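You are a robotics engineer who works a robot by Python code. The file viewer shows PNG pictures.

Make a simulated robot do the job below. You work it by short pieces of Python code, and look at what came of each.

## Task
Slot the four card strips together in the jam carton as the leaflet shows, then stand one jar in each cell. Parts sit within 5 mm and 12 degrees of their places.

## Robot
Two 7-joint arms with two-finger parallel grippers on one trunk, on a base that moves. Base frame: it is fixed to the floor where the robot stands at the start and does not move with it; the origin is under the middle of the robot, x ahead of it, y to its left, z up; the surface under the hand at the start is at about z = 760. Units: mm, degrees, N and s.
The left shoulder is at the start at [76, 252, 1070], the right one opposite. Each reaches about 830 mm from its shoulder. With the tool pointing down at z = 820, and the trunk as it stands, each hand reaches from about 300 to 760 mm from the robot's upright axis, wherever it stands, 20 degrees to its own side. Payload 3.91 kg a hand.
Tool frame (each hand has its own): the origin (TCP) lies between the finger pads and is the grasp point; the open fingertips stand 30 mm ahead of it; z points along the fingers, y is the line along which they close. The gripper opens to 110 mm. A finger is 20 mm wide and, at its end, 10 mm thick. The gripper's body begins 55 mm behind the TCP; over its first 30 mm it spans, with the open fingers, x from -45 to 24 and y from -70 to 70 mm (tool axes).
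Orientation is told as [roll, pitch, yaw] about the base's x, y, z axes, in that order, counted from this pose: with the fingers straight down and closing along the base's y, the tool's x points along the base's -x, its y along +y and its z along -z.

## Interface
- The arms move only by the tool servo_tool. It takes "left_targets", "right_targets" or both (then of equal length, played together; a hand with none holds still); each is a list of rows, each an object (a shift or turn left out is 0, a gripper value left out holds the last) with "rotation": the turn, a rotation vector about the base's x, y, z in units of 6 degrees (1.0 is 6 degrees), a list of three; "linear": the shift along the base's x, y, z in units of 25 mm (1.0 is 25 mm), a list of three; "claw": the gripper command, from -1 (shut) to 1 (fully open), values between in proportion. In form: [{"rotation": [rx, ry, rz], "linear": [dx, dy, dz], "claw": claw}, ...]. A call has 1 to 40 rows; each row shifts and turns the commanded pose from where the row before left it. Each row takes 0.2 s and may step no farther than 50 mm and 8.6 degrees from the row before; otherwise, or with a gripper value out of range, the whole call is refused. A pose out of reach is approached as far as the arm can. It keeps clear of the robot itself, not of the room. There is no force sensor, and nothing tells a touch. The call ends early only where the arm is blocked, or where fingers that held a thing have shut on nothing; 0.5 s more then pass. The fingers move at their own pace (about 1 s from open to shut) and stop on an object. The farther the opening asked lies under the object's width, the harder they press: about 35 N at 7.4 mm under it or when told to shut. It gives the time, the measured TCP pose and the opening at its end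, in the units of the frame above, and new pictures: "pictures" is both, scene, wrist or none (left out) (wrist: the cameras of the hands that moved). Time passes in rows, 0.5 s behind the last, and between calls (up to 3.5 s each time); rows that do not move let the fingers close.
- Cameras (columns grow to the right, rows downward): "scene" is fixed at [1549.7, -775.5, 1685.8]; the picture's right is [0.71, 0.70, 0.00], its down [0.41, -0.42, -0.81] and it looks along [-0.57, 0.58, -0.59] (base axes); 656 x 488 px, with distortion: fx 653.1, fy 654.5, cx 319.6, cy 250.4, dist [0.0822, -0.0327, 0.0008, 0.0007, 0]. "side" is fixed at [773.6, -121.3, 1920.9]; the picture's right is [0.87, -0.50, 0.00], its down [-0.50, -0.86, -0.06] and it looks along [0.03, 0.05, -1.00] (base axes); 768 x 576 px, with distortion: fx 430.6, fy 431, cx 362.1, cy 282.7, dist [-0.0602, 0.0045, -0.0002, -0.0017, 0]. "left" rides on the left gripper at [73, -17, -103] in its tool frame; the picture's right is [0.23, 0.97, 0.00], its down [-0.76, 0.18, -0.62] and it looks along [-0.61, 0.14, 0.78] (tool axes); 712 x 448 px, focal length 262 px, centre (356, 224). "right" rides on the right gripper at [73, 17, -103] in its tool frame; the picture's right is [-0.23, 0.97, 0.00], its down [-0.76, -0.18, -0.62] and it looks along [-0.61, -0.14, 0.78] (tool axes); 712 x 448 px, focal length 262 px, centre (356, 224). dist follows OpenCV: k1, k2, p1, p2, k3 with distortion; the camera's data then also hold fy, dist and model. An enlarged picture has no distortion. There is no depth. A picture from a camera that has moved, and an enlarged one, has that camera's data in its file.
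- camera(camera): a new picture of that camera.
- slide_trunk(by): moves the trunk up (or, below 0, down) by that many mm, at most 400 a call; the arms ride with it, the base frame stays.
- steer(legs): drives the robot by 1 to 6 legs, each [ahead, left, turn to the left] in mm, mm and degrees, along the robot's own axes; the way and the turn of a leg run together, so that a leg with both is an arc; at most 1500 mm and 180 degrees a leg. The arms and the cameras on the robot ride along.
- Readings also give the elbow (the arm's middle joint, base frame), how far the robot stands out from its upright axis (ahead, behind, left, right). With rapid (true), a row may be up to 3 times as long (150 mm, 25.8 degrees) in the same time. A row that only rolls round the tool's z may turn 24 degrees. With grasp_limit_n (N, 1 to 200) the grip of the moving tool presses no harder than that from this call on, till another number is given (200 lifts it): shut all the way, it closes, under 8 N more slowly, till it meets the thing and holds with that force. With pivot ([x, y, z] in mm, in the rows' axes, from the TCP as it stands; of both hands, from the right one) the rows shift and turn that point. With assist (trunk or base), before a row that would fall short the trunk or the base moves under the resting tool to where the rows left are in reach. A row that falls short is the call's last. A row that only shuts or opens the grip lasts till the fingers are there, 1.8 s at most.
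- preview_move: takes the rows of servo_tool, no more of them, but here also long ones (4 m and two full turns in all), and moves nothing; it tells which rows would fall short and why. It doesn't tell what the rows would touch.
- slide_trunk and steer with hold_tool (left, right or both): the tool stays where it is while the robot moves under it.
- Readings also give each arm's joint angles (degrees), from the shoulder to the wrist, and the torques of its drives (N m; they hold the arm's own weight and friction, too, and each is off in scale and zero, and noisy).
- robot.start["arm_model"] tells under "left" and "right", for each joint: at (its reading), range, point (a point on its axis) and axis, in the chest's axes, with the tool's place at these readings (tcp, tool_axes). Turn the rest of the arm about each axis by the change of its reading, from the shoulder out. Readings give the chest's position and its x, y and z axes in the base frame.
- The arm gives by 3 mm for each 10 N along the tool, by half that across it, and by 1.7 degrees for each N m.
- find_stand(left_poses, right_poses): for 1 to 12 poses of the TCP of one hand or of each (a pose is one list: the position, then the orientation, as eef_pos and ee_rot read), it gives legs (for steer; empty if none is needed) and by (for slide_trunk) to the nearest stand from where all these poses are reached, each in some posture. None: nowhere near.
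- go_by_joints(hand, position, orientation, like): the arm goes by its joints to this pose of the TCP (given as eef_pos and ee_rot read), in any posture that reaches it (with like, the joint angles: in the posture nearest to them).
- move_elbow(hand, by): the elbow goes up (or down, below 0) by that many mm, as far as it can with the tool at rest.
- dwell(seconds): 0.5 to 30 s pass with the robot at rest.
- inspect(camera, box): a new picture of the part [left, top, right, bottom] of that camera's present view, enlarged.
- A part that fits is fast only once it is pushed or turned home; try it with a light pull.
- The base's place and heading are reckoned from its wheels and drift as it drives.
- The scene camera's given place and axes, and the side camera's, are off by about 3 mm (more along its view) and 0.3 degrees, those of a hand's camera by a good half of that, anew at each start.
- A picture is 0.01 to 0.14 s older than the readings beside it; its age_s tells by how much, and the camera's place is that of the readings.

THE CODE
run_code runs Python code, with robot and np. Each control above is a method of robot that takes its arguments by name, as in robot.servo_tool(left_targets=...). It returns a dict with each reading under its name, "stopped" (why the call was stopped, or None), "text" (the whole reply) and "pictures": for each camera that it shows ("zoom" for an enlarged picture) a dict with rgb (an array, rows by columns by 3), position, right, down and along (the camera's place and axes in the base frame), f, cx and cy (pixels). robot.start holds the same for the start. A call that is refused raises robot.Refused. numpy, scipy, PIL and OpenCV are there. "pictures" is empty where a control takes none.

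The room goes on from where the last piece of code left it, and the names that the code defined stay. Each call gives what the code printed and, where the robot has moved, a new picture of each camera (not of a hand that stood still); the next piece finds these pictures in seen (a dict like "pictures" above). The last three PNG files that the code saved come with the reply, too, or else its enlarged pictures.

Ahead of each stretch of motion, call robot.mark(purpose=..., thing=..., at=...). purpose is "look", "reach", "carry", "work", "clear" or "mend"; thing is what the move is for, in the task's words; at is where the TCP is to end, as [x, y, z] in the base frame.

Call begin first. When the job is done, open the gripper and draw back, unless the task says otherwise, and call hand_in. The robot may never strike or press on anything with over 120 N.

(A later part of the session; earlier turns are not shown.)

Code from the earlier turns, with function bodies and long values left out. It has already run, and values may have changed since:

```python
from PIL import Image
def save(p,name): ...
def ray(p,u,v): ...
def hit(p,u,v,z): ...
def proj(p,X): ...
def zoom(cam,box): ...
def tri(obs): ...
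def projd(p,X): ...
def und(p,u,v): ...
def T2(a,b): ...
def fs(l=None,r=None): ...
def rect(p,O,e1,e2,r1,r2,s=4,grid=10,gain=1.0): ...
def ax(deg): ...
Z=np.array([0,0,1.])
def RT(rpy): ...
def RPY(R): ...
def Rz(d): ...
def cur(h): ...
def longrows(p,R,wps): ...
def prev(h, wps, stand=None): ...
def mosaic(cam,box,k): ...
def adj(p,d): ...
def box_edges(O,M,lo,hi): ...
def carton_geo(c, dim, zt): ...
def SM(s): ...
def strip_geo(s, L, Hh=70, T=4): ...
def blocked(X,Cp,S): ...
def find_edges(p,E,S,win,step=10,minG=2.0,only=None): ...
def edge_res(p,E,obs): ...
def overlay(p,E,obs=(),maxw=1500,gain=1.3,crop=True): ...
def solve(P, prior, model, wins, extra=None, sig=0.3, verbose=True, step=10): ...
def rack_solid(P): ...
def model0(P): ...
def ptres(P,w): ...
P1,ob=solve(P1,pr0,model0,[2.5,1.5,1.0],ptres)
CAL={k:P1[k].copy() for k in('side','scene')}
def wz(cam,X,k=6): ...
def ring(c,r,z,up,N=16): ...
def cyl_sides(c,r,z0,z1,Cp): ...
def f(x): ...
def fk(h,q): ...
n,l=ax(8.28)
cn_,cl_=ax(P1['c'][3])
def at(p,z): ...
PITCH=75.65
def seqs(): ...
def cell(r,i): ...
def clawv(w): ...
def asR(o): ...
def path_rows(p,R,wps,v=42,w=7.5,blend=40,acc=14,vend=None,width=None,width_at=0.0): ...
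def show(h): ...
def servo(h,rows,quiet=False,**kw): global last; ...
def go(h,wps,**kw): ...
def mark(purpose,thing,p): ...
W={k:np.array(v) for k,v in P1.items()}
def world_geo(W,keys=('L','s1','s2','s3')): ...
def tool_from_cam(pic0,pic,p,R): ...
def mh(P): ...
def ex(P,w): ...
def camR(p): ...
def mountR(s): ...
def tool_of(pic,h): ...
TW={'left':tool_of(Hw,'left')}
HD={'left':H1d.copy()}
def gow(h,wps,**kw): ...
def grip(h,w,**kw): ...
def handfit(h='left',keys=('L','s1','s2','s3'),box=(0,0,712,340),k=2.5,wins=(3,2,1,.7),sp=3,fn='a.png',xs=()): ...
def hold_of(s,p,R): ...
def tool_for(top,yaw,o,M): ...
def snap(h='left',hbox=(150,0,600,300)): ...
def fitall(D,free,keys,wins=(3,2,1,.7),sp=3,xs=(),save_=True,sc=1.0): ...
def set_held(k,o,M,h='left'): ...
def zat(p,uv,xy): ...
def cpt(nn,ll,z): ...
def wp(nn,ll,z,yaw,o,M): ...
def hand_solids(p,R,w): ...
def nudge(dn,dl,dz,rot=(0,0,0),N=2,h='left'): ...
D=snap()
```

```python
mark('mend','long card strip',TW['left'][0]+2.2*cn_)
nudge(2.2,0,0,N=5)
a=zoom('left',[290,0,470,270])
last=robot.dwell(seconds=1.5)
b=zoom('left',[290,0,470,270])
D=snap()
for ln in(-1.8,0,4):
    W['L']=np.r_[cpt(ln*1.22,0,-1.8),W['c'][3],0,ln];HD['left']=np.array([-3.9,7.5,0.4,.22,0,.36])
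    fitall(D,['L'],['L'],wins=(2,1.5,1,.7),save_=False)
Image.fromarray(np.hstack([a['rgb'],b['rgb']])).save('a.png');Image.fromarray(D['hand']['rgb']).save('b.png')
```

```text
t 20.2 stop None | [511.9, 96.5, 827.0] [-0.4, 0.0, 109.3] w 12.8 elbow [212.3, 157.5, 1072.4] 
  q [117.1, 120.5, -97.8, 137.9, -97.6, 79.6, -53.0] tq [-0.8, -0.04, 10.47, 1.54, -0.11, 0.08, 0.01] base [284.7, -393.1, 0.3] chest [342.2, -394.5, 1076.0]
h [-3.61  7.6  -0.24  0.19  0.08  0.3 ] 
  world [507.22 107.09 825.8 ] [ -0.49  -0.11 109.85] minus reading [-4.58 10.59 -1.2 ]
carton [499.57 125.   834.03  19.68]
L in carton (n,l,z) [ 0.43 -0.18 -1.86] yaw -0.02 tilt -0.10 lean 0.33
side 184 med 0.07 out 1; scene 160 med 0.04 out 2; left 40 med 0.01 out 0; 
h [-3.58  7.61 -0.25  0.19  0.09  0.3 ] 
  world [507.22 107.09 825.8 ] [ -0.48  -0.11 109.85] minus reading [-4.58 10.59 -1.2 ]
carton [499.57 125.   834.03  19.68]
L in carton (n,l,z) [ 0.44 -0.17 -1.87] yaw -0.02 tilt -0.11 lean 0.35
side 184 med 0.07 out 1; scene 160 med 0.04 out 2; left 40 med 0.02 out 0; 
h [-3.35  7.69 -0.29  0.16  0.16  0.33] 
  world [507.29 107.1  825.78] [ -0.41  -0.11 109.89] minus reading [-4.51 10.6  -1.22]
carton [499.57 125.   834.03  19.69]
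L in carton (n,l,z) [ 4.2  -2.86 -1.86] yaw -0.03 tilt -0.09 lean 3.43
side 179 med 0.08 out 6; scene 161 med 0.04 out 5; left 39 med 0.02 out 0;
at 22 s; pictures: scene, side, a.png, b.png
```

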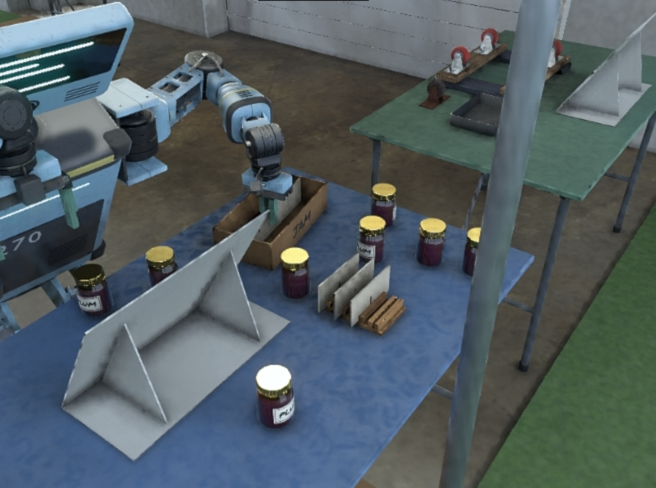

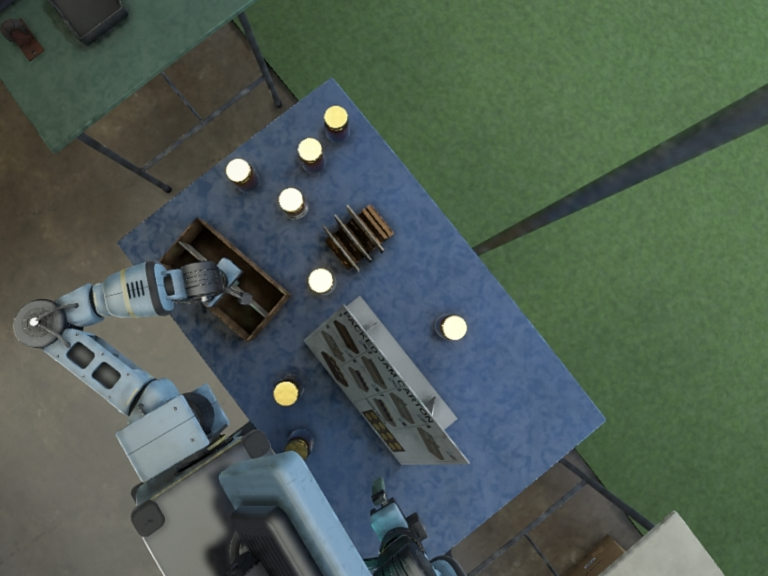

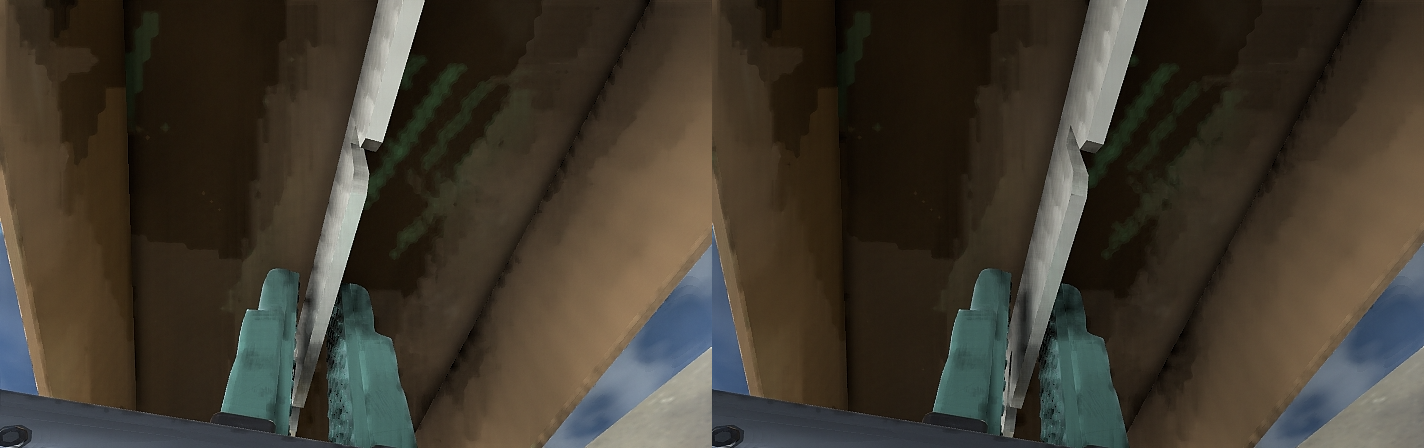

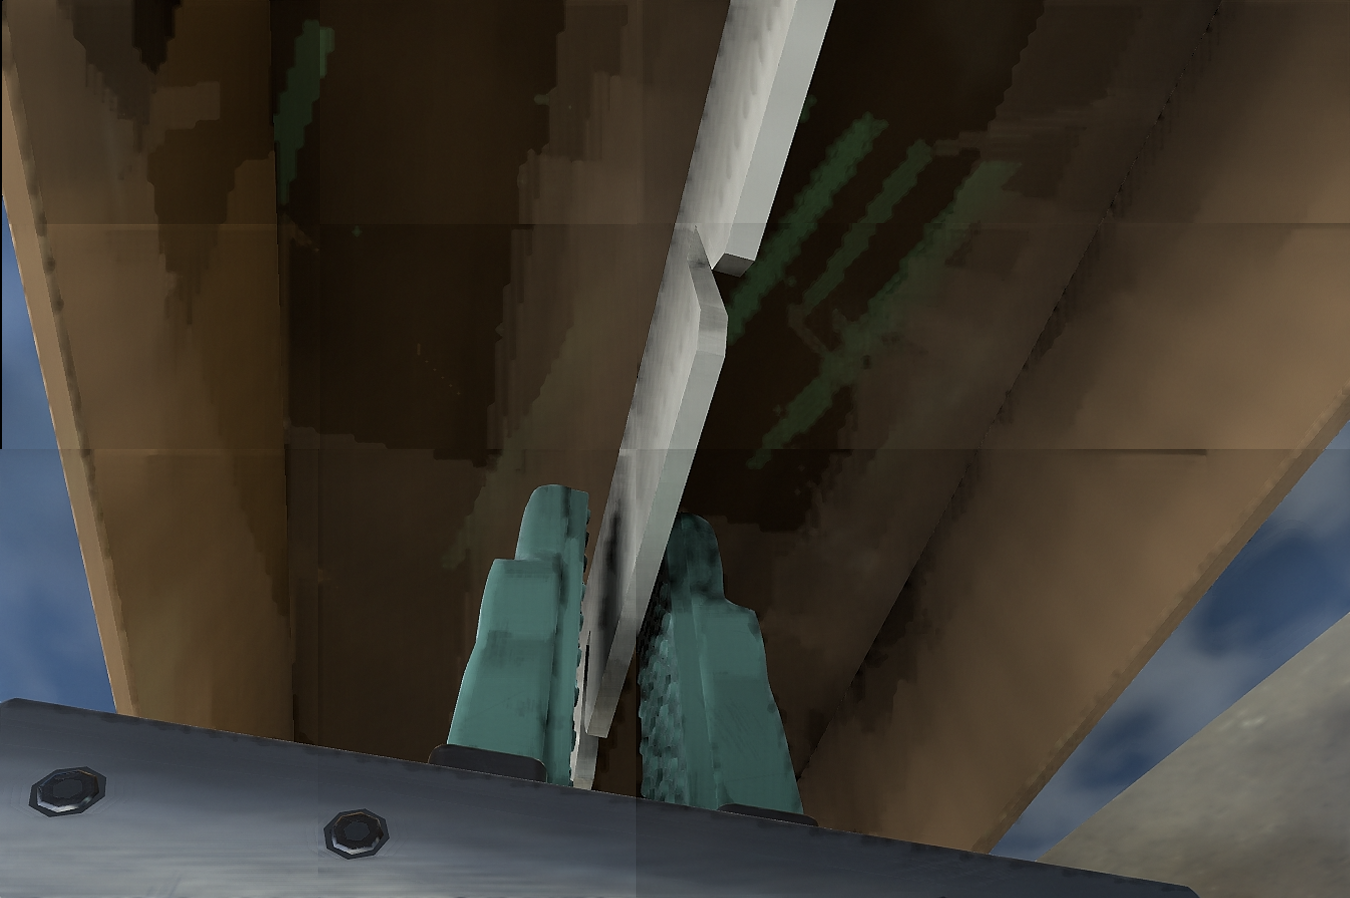

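```python
D=snap()
W['L']=np.r_[cpt(0,0,-1.8),W['c'][3],0,0];HD['left']=np.array([-3.9,7.5,0.4,.22,0,.36])
fitall(D,['L'],['L'],wins=(2,1.5,1,.7),save_=False);print(hold_of(W['L'],*TW['left'])[0])
Image.fromarray(D['hand']['rgb']).save('b.png')
```

```text
h [-3.58  7.62 -0.25  0.19  0.1   0.3 ] 
  world [507.23 107.09 825.8 ] [ -0.48  -0.11 109.85] minus reading [-4.57 10.59 -1.2 ]
carton [499.57 125.   834.03  19.68]
L in carton (n,l,z) [ 0.44 -0.18 -1.87] yaw -0.02 tilt -0.10 lean 0.35
side 184 med 0.07 out 1; scene 159 med 0.04 out 1; left 40 med 0.02 out 0; 
[-19.27   0.63  -6.34]
at 22 s; pictures: b.png
```

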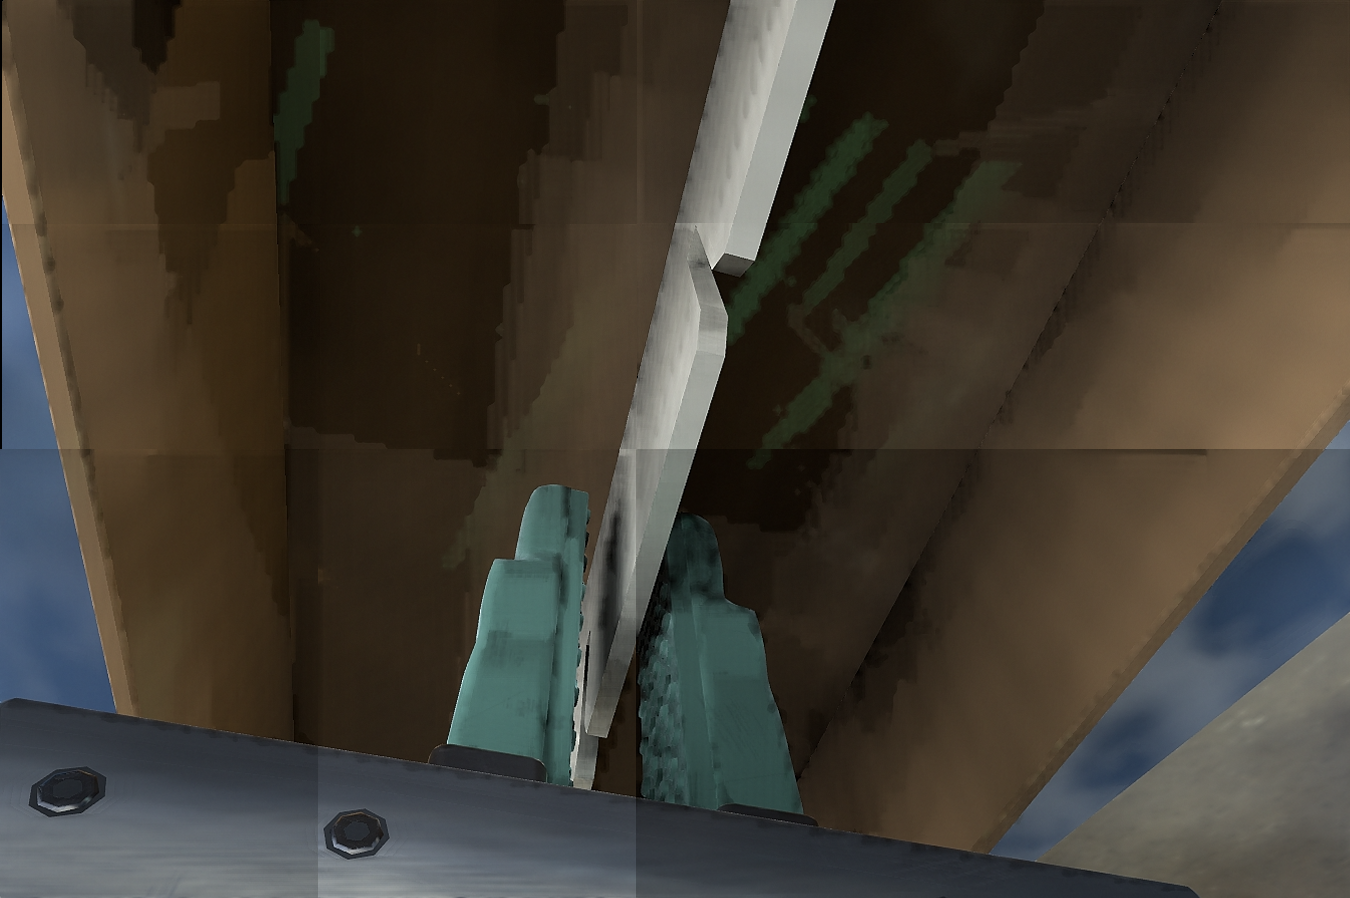

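```python
mark('clear','long card strip',TW['left'][0]+[0,0,75])
grip('left',26)
D=snap();fitall(D,['L'],['L'],wins=(2,1.5,1,.7),save_=False);print(hold_of(W['L'],*TW['left'])[0])
Image.fromarray(D['hand']['rgb']).save('b.png')
```

```text
t 22.6 stop None | [511.8, 96.5, 827.0] [-0.4, 0.0, 109.3] w 25.7 elbow [212.3, 157.5, 1072.4] 
  q [117.0, 120.5, -97.8, 137.9, -97.6, 79.6, -53.0] tq [-0.33, -0.09, 10.26, 1.11, -0.14, 0.01, -0.06] base [284.7, -393.1, 0.3] chest [342.2, -394.5, 1076.0]
  world [507.23 107.09 825.8 ] [ -0.47  -0.11 109.85]
h [-3.76  7.56 -0.24  0.22  0.05  0.3 ] 
  world [507.13 107.09 825.81] [ -0.53  -0.12 109.85] minus reading [-4.67 10.59 -1.19]
carton [499.57 124.99 834.03  19.68]
L in carton (n,l,z) [ 0.19 -0.17 -1.86] yaw -0.02 tilt -0.11 lean 0.15
side 184 med 0.07 out 1; scene 155 med 0.05 out 3; left 48 med 0.02 out 0; 
[-19.25   0.79  -6.34]
at 23 s; pictures: scene, left, side, b.png
```

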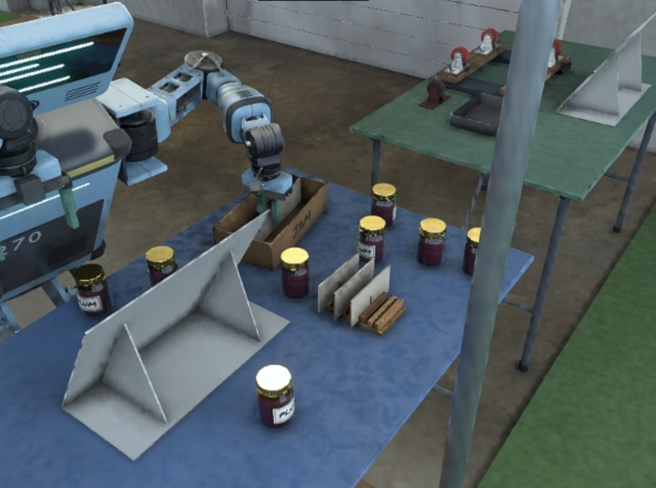

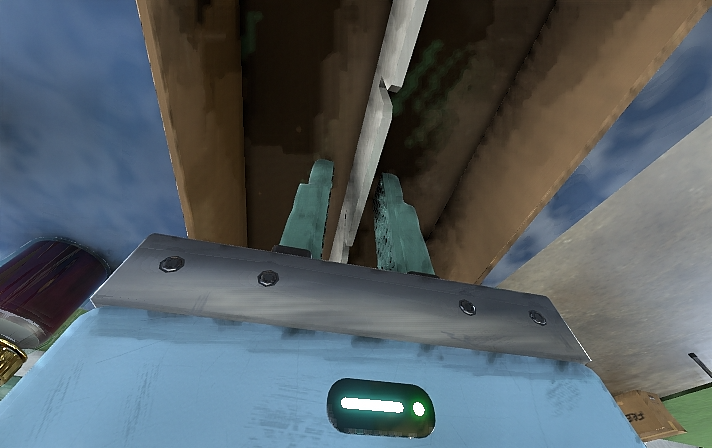

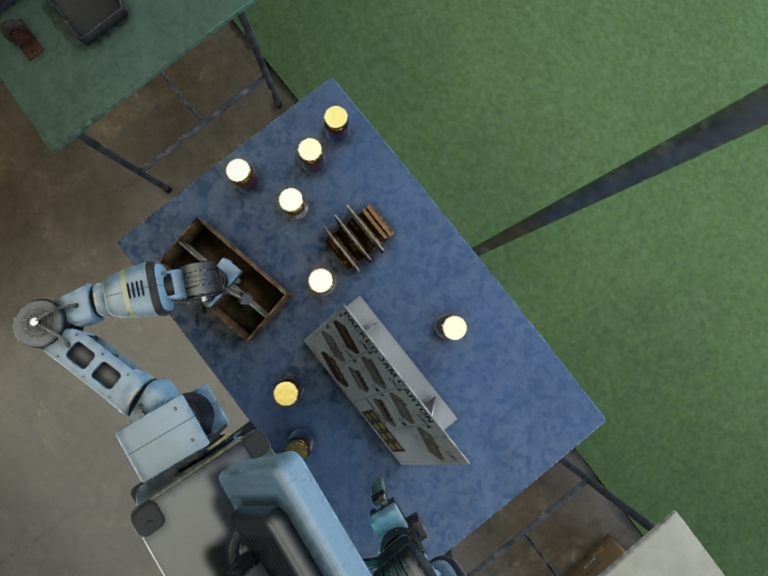

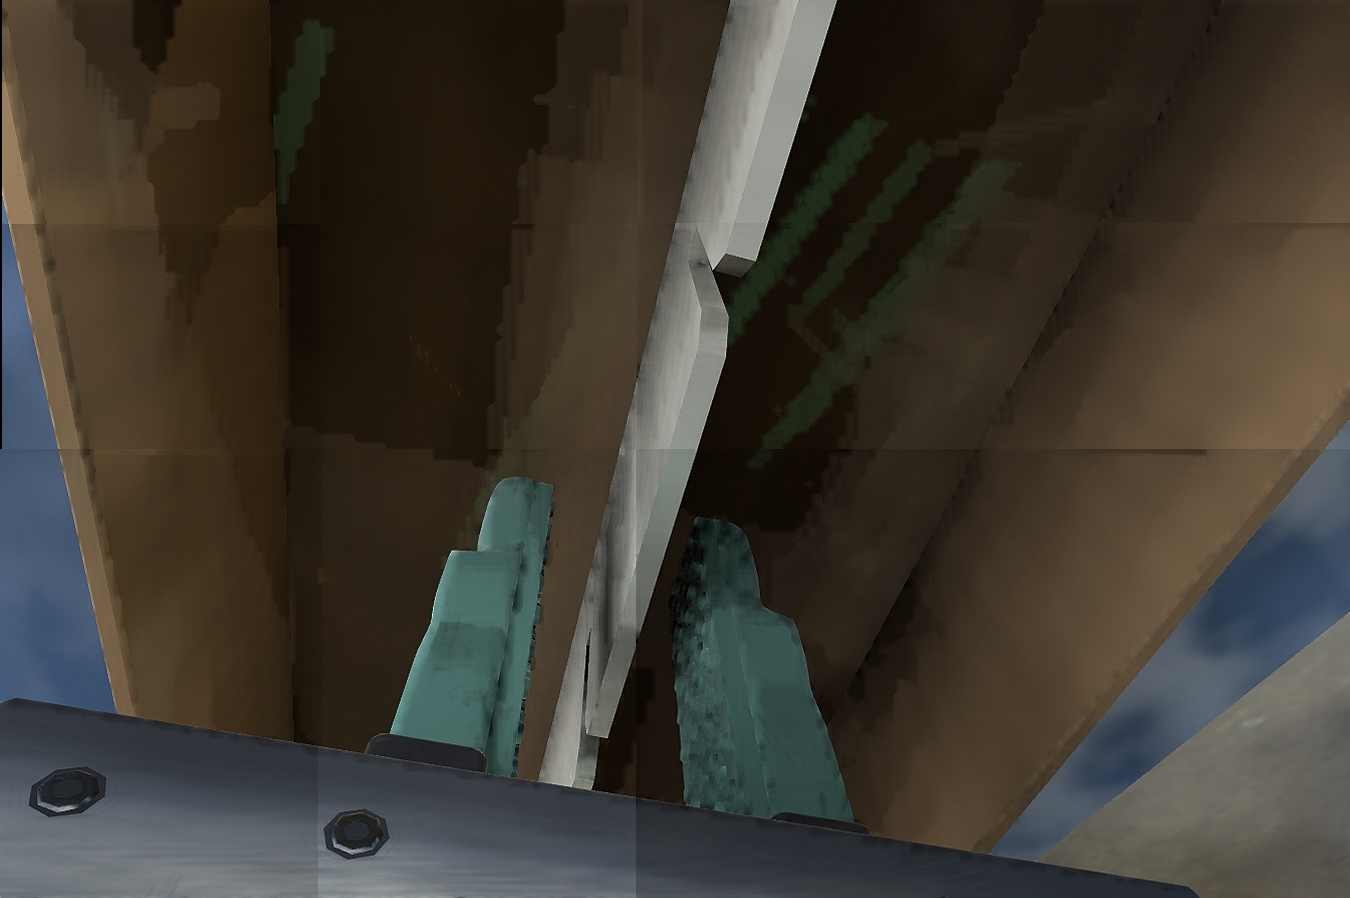

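```python
H0=np.array([-3.8,7.55,0.2,.22,0,.32])
def refit_rack(keys):
    ps=[adj(mosaic('side',[310,195,400,280],6),CAL['side']),adj(mosaic('scene',[310,245,410,335],6),CAL['scene'])]
    def m(P):
        E,S=world_geo(P,keys);return [(p,E,S) for p in ps]
    Q,o=solve(W,{k:(W[k],np.array([2,2,.3,1,.1,.7])) for k in keys},m,(2.5,1.5,1),verbose=False,step=8)
    for k in keys: print(k,Q[k],'moved',Q[k][:3]-P1[k][:3]);W[k]=Q[k]
refit_rack(['s1','s2','s3'])
g=at(W['s1'][:3]+21*l,836);p,R=TW['left'];HD['left']=H0.copy()
mark('reach','first short card strip',g)
gow('left',[(at(p,912),R),(at(g,912),98.4),(at(g,850),98.4)],v=40,blend=[35,30],acc=10,vend=8)
Hp=handfit(keys=('s1','s2','s3'),box=(60,0,712,340)); print((TW['left'][0]-g)@n,(TW['left'][0]-g)@l)
D=snap(None);fitall(D,['L'],['L'],wins=(2,1.5,1,.7),save_=False)
```

```text
s1 [802.19  41.41 840.49   8.4   -0.    -0.04] moved [ 0.4  -0.   -0.04]
s2 [841.73  47.23 840.5    8.39   0.01  -0.03] moved [ 0.39  0.04 -0.12]
s3 [881.23  53.14 840.39   8.39  -0.01  -0.07] moved [ 0.3   0.4  -0.23]
t 26.0 stop None | [804.9, 52.1, 849.8] [0.2, 0.4, 98.0] w 25.7 elbow [514.2, 153.6, 1050.0] 
  q [114.8, 66.9, -85.3, 91.6, -92.4, 88.3, -57.6] tq [11.1, 0.33, 12.4, 1.21, -0.23, 0.01, -0.04] base [284.7, -393.1, 0.3] chest [341.0, -395.6, 1078.4]
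  world [801.15  61.44 849.26] [ 0.16  0.1  98.32] err [ 1.98 -0.75 -0.74]
h [-4.01  8.66  0.04  0.13  0.06  0.37] +- [0.12 0.33 0.17 0.11 0.04 0.04]
left 83 med 0.06 out 3; 
  world [800.76  62.38 849.02] [ 0.23  0.17 98.37] minus reading [-4.14 10.28 -0.78]
1.605769882528439 -0.0442259435331927
carton [499.56 125.04 834.02  19.66]
L in carton (n,l,z) [ 0.2  -0.18 -1.76] yaw -0.00 tilt -0.08 lean 0.17
side 205 med 0.12 out 26; scene 172 med 0.06 out 8;
at 26 s; pictures: scene, left, side, a.png
```

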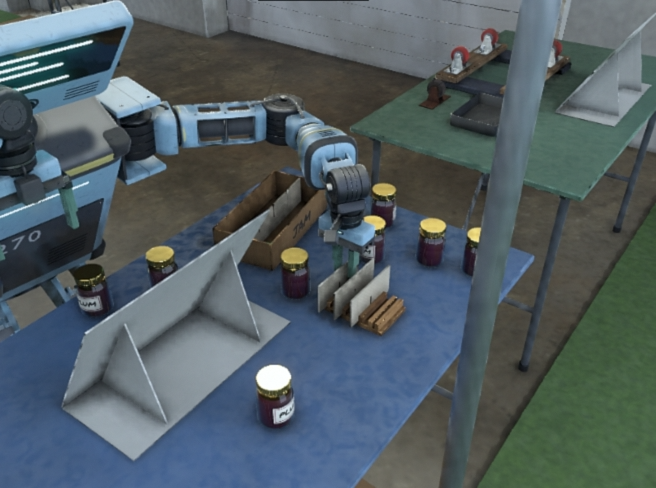

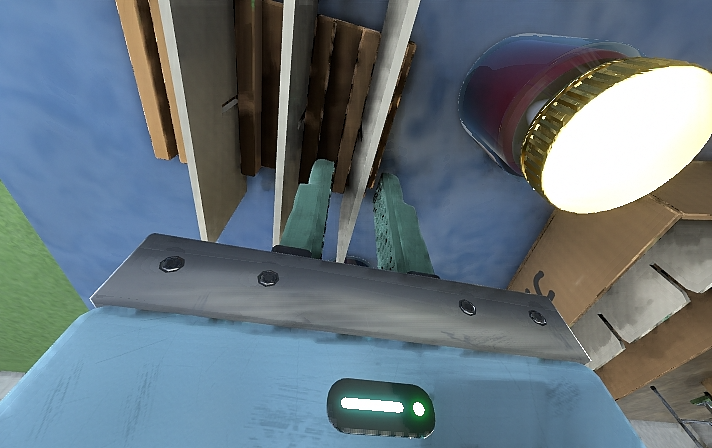

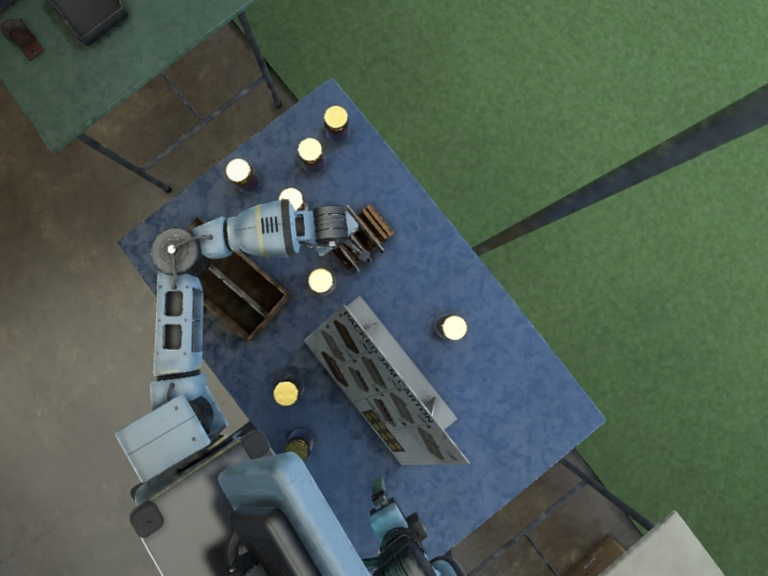

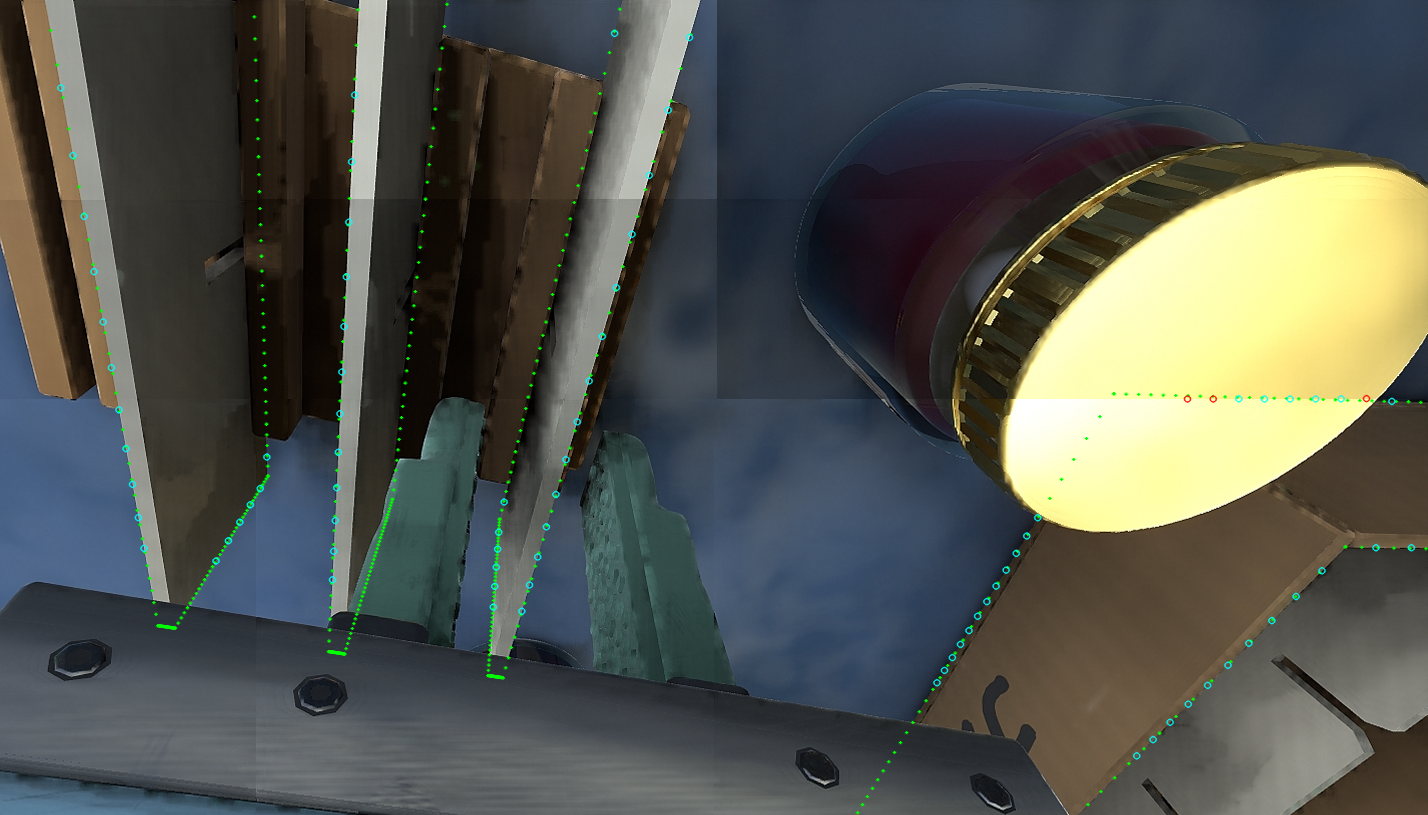

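```python
gow('left',[(g-0.45*n,98.45)],v=10,acc=5)
grip('left',0)
p,R=TW['left'];oS,MS=hold_of(W['s1'],p,R);print(oS);oS[1]=-0.45
assert 1<last['left_gripper_width']<5
ph,Rh=wp(0,PITCH,78,-90,oS,MS)
mark('carry','first short card strip',ph-[0,0,80]);HD['left']=H0.copy()
gow('left',[(at(p,948),R),(at(ph,942),Rh),(ph,Rh)],v=38,blend=[25,18],acc=10,vend=6)
set_held('s1',oS,MS);D=snap(hbox=(0,0,712,300));fitall(D,['L','s1'],['L','s1'],wins=(4,3,2,1,.7))
```

```text
t 27.1 stop None | [803.0, 52.3, 837.9] [-0.2, 0.0, 98.0] w 25.7 elbow [509.5, 153.1, 1047.0] 
  q [113.4, 67.3, -85.6, 92.4, -93.5, 86.5, -57.1] tq [11.37, 0.78, 12.54, 1.53, -0.14, -0.05, -0.04] base [284.7, -393.1, 0.3] chest [341.0, -395.7, 1078.4]
  world [798.12  62.56 836.93] [-0.11 -0.14 98.51] err [-0.6   0.44  0.93]
t 27.7 stop None | [803.0, 52.4, 837.9] [-0.2, 0.0, 98.0] w 2.7 elbow [509.5, 153.1, 1047.0] 
  q [113.4, 67.3, -85.6, 92.5, -93.5, 86.5, -57.1] tq [10.86, 0.94, 13.07, 1.06, -0.17, 0.09, -0.06] base [284.7, -393.1, 0.3] chest [341.0, -395.7, 1078.4]
  world [798.13  62.56 836.92] [-0.11 -0.14 98.51]
[21.52 -0.9  -3.61]
t 32.1 stop None | [496.2, 190.6, 911.0] [0.1, 0.0, 19.6] w 2.7 elbow [191.7, 147.8, 1081.7] 
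  q [118.4, 124.6, -82.5, 122.1, -86.0, 92.9, -163.0] tq [-1.38, 0.11, 12.21, 0.37, -0.13, 0.0, -0.04] base [284.7, -393.1, 0.3] chest [340.9, -395.6, 1078.8]
  world [495.65 200.7  908.53] [ 0.33 -0.15 19.98] err [ 1.44 -3.28  0.07]
h [-4.94  7.29  1.49  0.02  0.13  0.31] 
  world [494.28 200.07 909.53] [ 0.19  0.04 19.98] minus reading [-1.92  9.47 -1.47]
carton [499.57 125.   834.02  19.68]
L in carton (n,l,z) [ 0.23 -0.29 -1.7 ] yaw -0.05 tilt -0.07 lean 0.13
s1 in carton (n,l,z) [ 0.1  72.29 79.23] yaw -89.98 tilt 0.06 lean 0.23
side 226 med 0.07 out 2; scene 209 med 0.06 out 4; left 144 med 0.04 out 2;
at 32 s; pictures: scene, left, side, a.png, b.png, c.png
```

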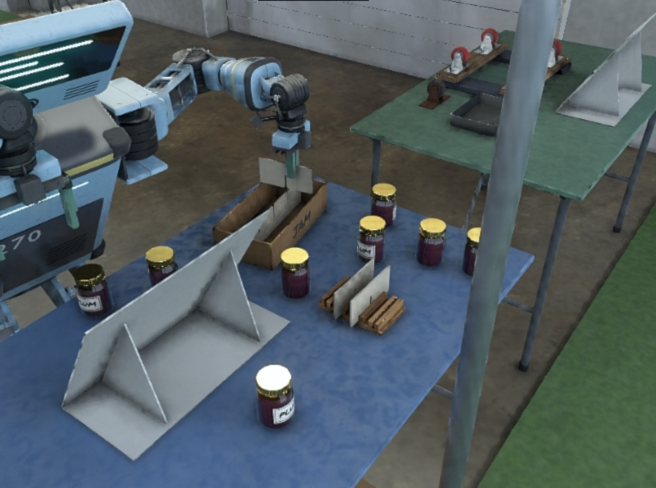

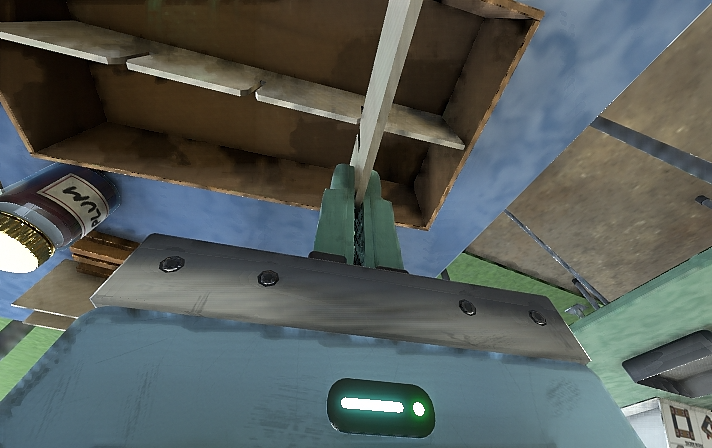

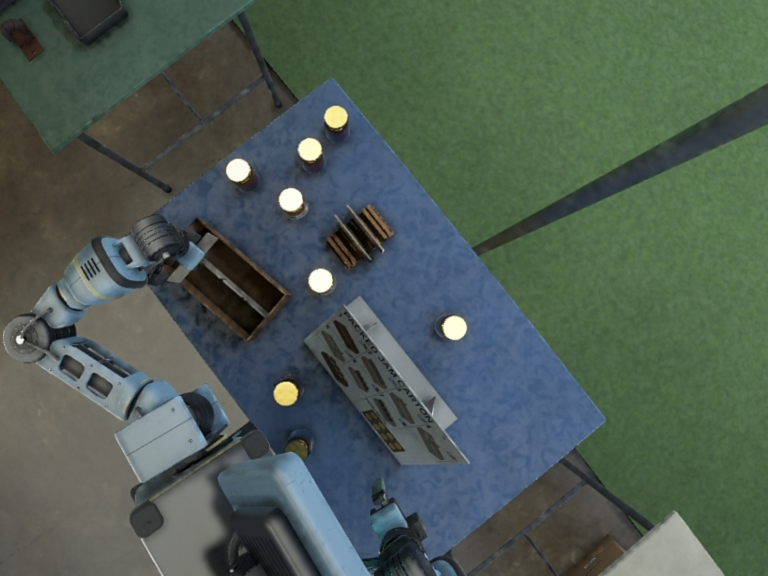

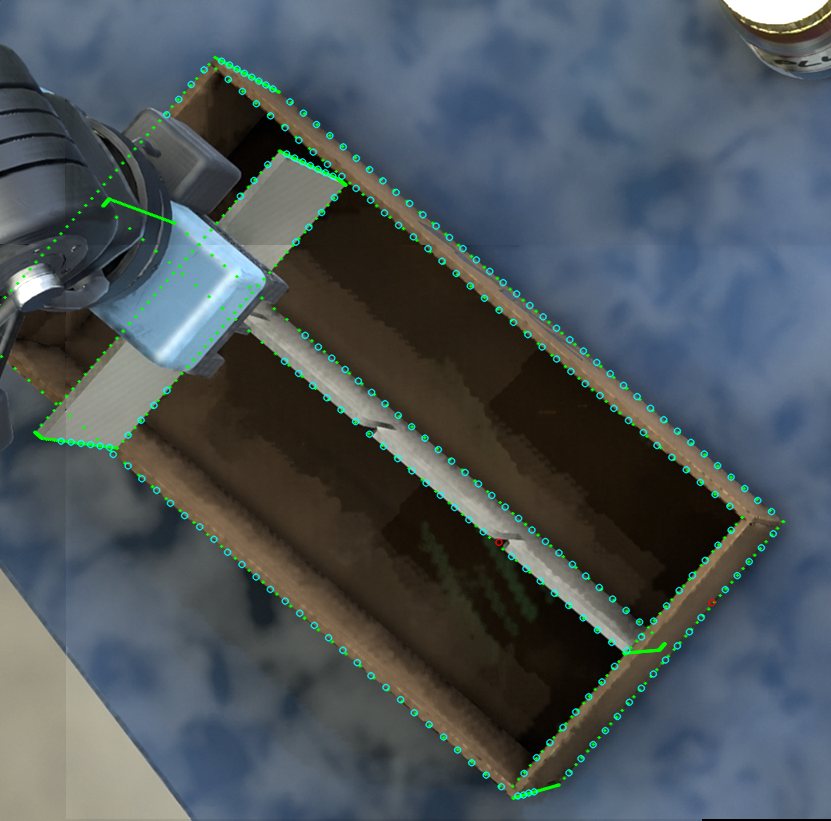

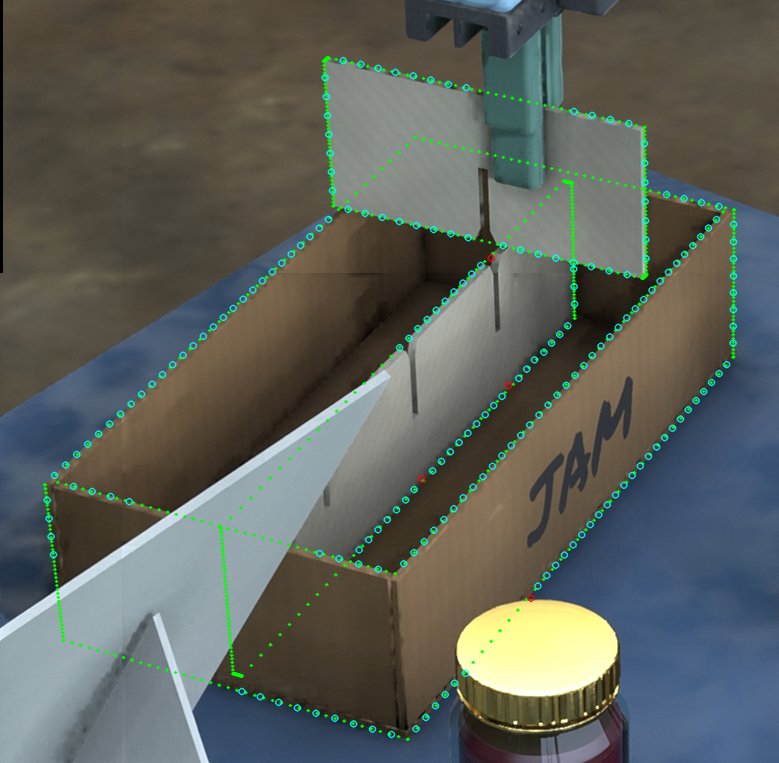

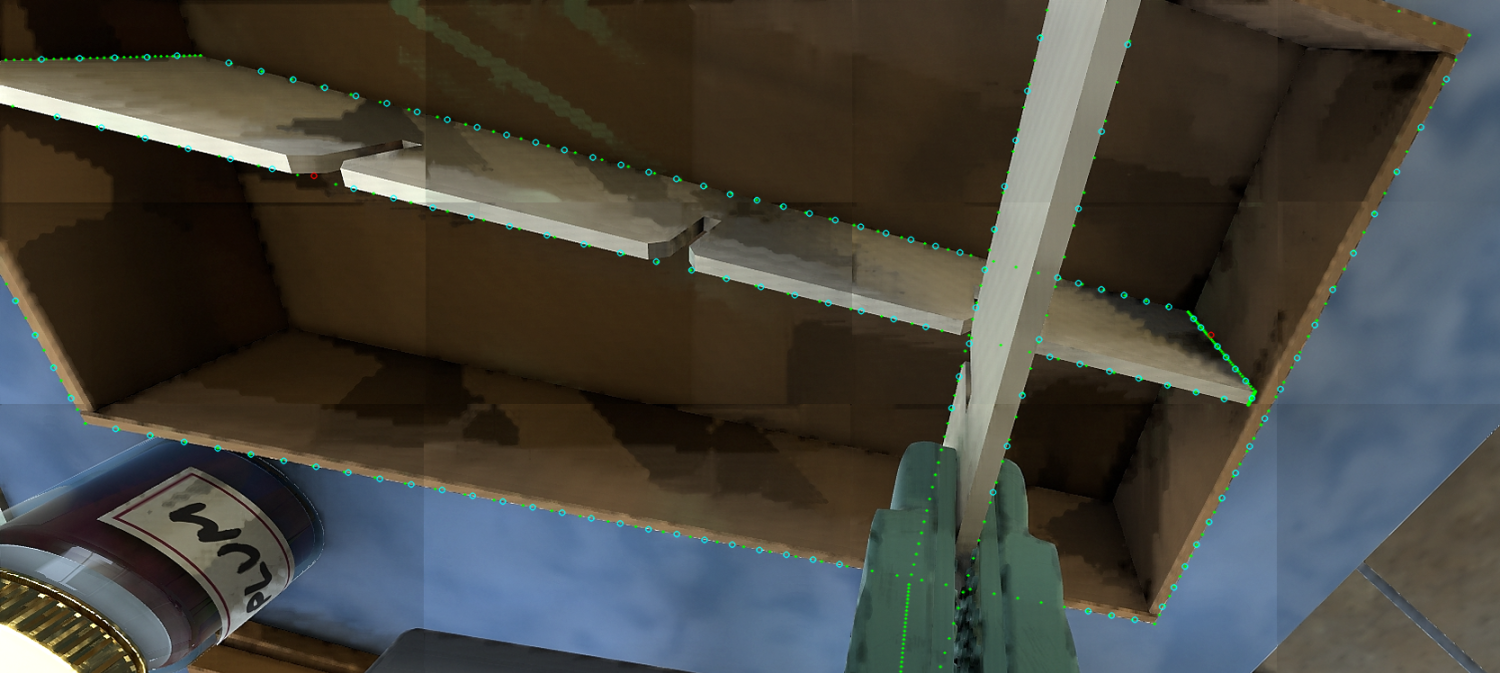

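```python
def rel(k): return Rz(-W['c'][3])@(W[k][:3]-W['c'][:3])
def step_to(k,nn,ll,z,keys,N=2,rot=(0,0,0),save_=False,free=None):
    r=rel(k);d=np.array([nn,ll,z])-r;print('nudge',d)
    nudge(*d,rot=rot,N=N);W[k][:3]+=Rz(W['c'][3])@d;HD['left']=H0.copy()
    global D
    D=snap(hbox=(0,0,712,290));fitall(D,free or keys,keys,wins=(2.5,1.5,1,.7),save_=save_,sp=1.5)
def views(k):
    c,cl=ax(W['c'][3]);pic=adj(D['hand'],HD['left'])
    a=rect(pic,cpt(0,0,-1.8),cl,c,(-100,100),(-15,15),s=7,grid=5,gain=1.2)
    b=rect(D['scene'],cpt(0,rel(k)[1]-2,0),c,Z,(-100,100),(-30,45),s=7,grid=5,gain=1.3)
    Image.fromarray(np.vstack([a,b])).save('a.png')
step_to('s1',0.15,75.3,72.3,['L','s1'],N=3)
views('s1');save(zoom('left',[310,80,430,160]),'b.png')
```

```text
nudge [ 0.05  3.01 -6.93]
t 33.0 stop None | [497.1, 195.0, 903.7] [0.1, 0.0, 19.6] w 2.7 elbow [191.7, 147.8, 1081.7] 
  q [118.2, 124.7, -83.7, 121.5, -86.6, 91.7, -163.7] tq [-1.63, 0.23, 11.75, 0.52, -0.2, -0.04, -0.08] base [284.7, -393.1, 0.3] chest [341.0, -395.6, 1078.8]
h [-5.03  7.44  0.48  0.05  0.12  0.33] 
  world [493.49 203.3  902.47] [ 0.11 -0.01 20.04] minus reading [-3.61  8.3  -1.23]
carton [499.57 125.   834.01  19.68]
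L in carton (n,l,z) [ 0.21 -0.33 -1.72] yaw -0.04 tilt -0.07 lean 0.13
s1 in carton (n,l,z) [ 0.46 75.6  72.1 ] yaw -89.92 tilt 0.09 lean 0.15
side 226 med 0.07 out 3; scene 208 med 0.06 out 2; left 139 med 0.03 out 0;
at 33 s; pictures: scene, left, side, a.png, b.png
```

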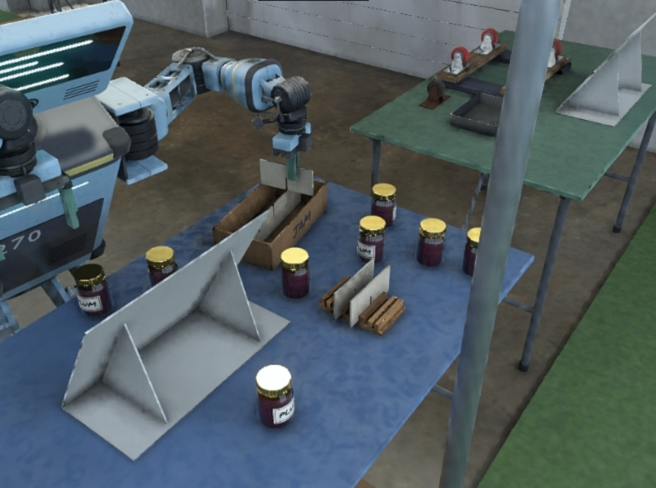

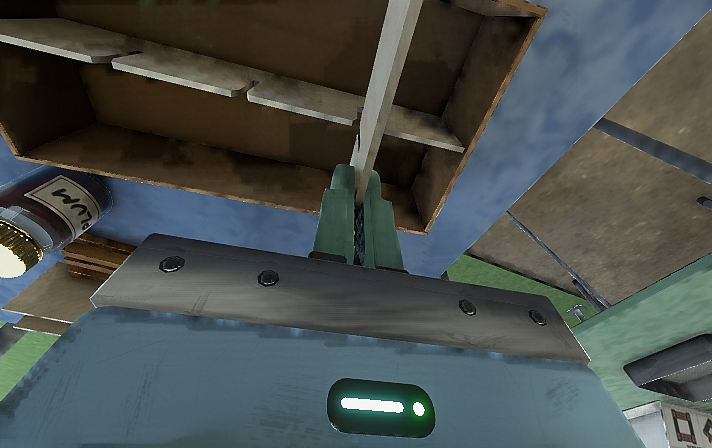

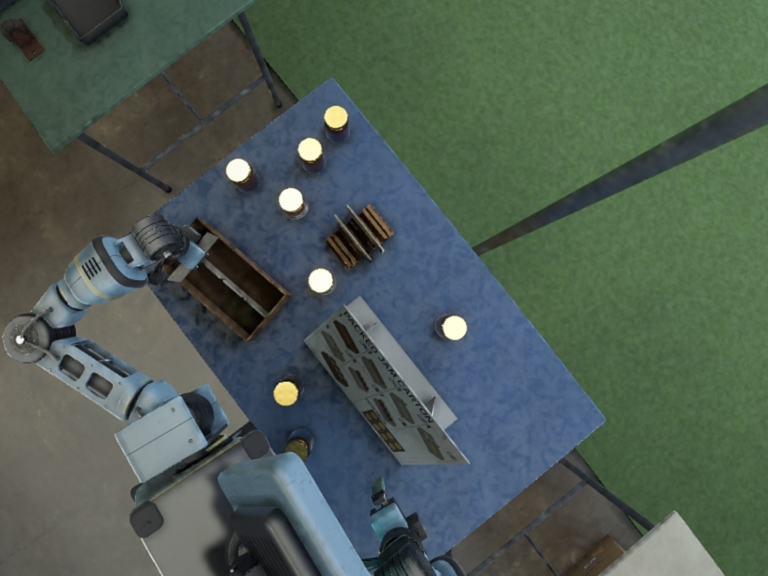

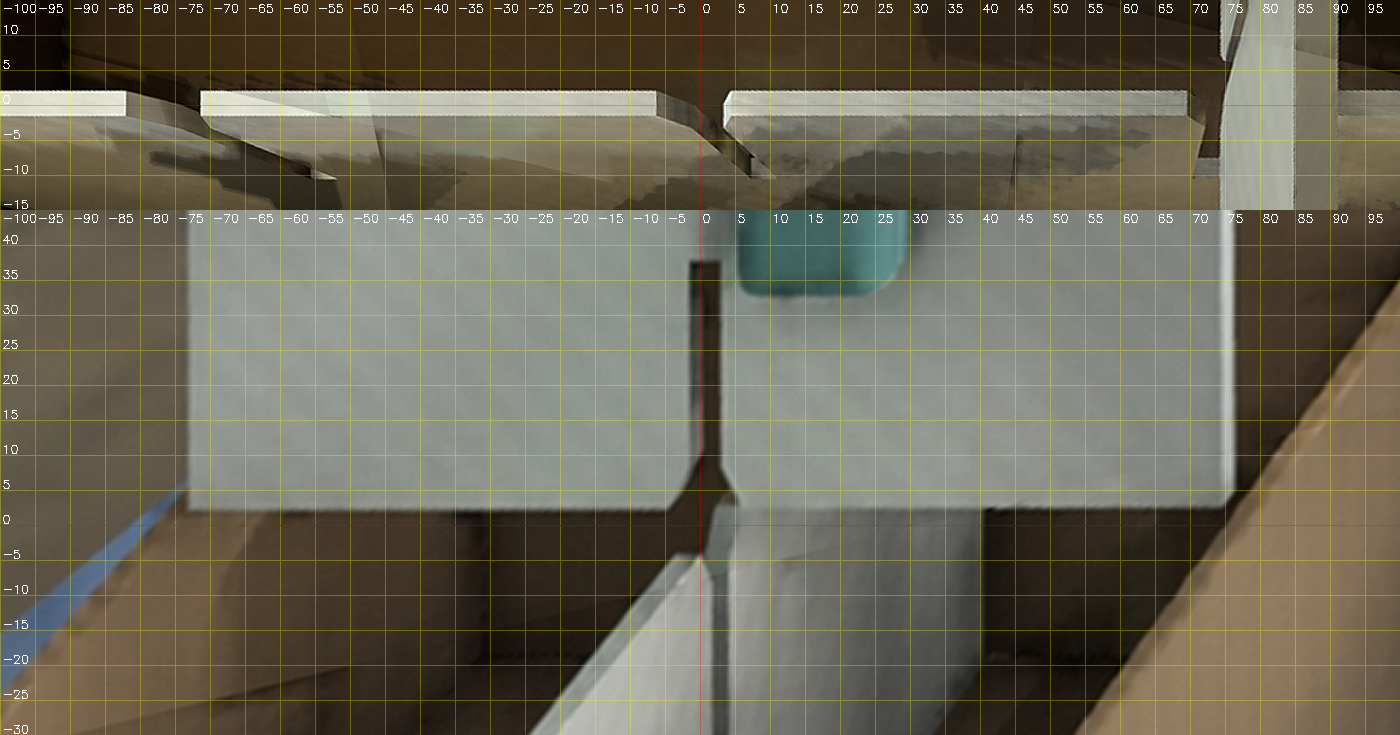

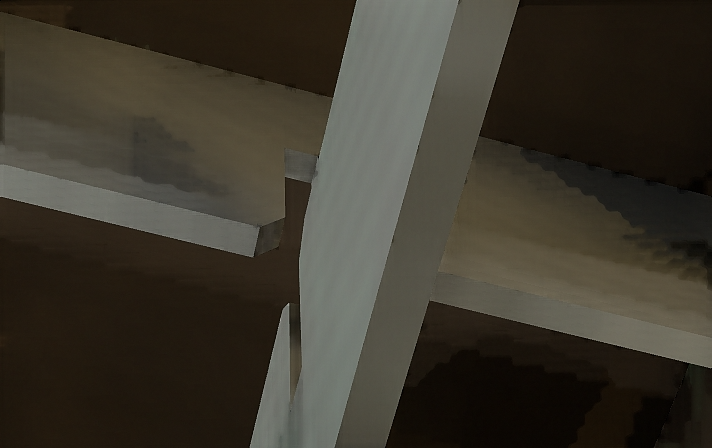

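```python
PITCH=75.8;SW=4.6
def strip_geo(s,L,Hh=70,T=4):
    O=np.array(s[:3]);M=SM(s);lo=[-T/2,-L/2,-Hh];hi=[T/2,L/2,0];E=box_edges(O,M,lo,hi)
    long_=L>200;cs=[-PITCH,0,PITCH] if long_ else [0]
    z0,z1=(-35,-6) if long_ else (-64,-35)
    for c in cs:
        for sg in(-1,1):
            for f in(-1,1): E.append((O+M@[f*T/2,c+sg*SW/2,z0],O+M@[f*T/2,c+sg*SW/2,z1],f*M[:,0],-sg*M[:,1]))
    S=[(O,M,lo,[T/2,L/2,-35])] if long_ else [(O,M,[-T/2,-L/2,-35],hi)]
    ys=[-L/2]+[c+sg*SW/2 for c in cs for sg in(-1,1)]+[L/2]
    for a,b in zip(ys[::2],ys[1::2]): S.append((O,M,[-T/2,a,-35 if long_ else -Hh],[T/2,b,0 if long_ else -35]))
    return E,S
fitall(D,['L','s1'],['L','s1'],wins=(1.5,1,.7),save_=False)
mark('work','first short card strip',TW['left'][0]-[0,0,74])
step_to('s1',0.05,74.9,60,['L','s1'],N=4)
views('s1');save(zoom('left',[310,80,430,160]),'b.png')
```

```text
h [-5.01  7.58  0.46  0.01  0.12  0.32] 
  world [493.51 203.36 902.42] [ 0.08 -0.   20.02] minus reading [-3.59  8.36 -1.28]
carton [499.57 125.   834.01  19.68]
L in carton (n,l,z) [ 0.2  -0.53 -1.74] yaw -0.04 tilt -0.05 lean 0.13
s1 in carton (n,l,z) [ 0.43 75.65 72.08] yaw -89.93 tilt 0.09 lean 0.13
side 230 med 0.06 out 3; scene 216 med 0.06 out 3; left 147 med 0.03 out 0; 
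nudge [ -0.38  -0.75 -12.08]
t 34.2 stop None | [496.4, 193.9, 891.0] [0.1, -0.1, 19.6] w 2.7 elbow [189.8, 147.4, 1080.6] 
  q [119.0, 124.7, -86.3, 121.7, -88.0, 90.2, -163.6] tq [-1.71, -0.26, 12.26, 0.05, 0.01, 0.13, -0.09] base [284.7, -393.1, 0.3] chest [340.9, -395.7, 1078.9]
h [-4.77  8.05 -0.48 -0.07 -0.01  0.23] 
  world [494.05 202.83 890.44] [ 0.11 -0.12 20.  ] minus reading [-2.35  8.93 -0.56]
carton [499.65 125.04 834.    19.65]
L in carton (n,l,z) [ 0.2  -0.61 -1.72] yaw -0.05 tilt -0.05 lean 0.12
s1 in carton (n,l,z) [ 0.74 74.99 60.01] yaw -89.90 tilt 0.21 lean 0.17
side 226 med 0.07 out 1; scene 210 med 0.06 out 2; left 145 med 0.03 out 2;
at 34 s; pictures: scene, left, side, a.png, b.png
```

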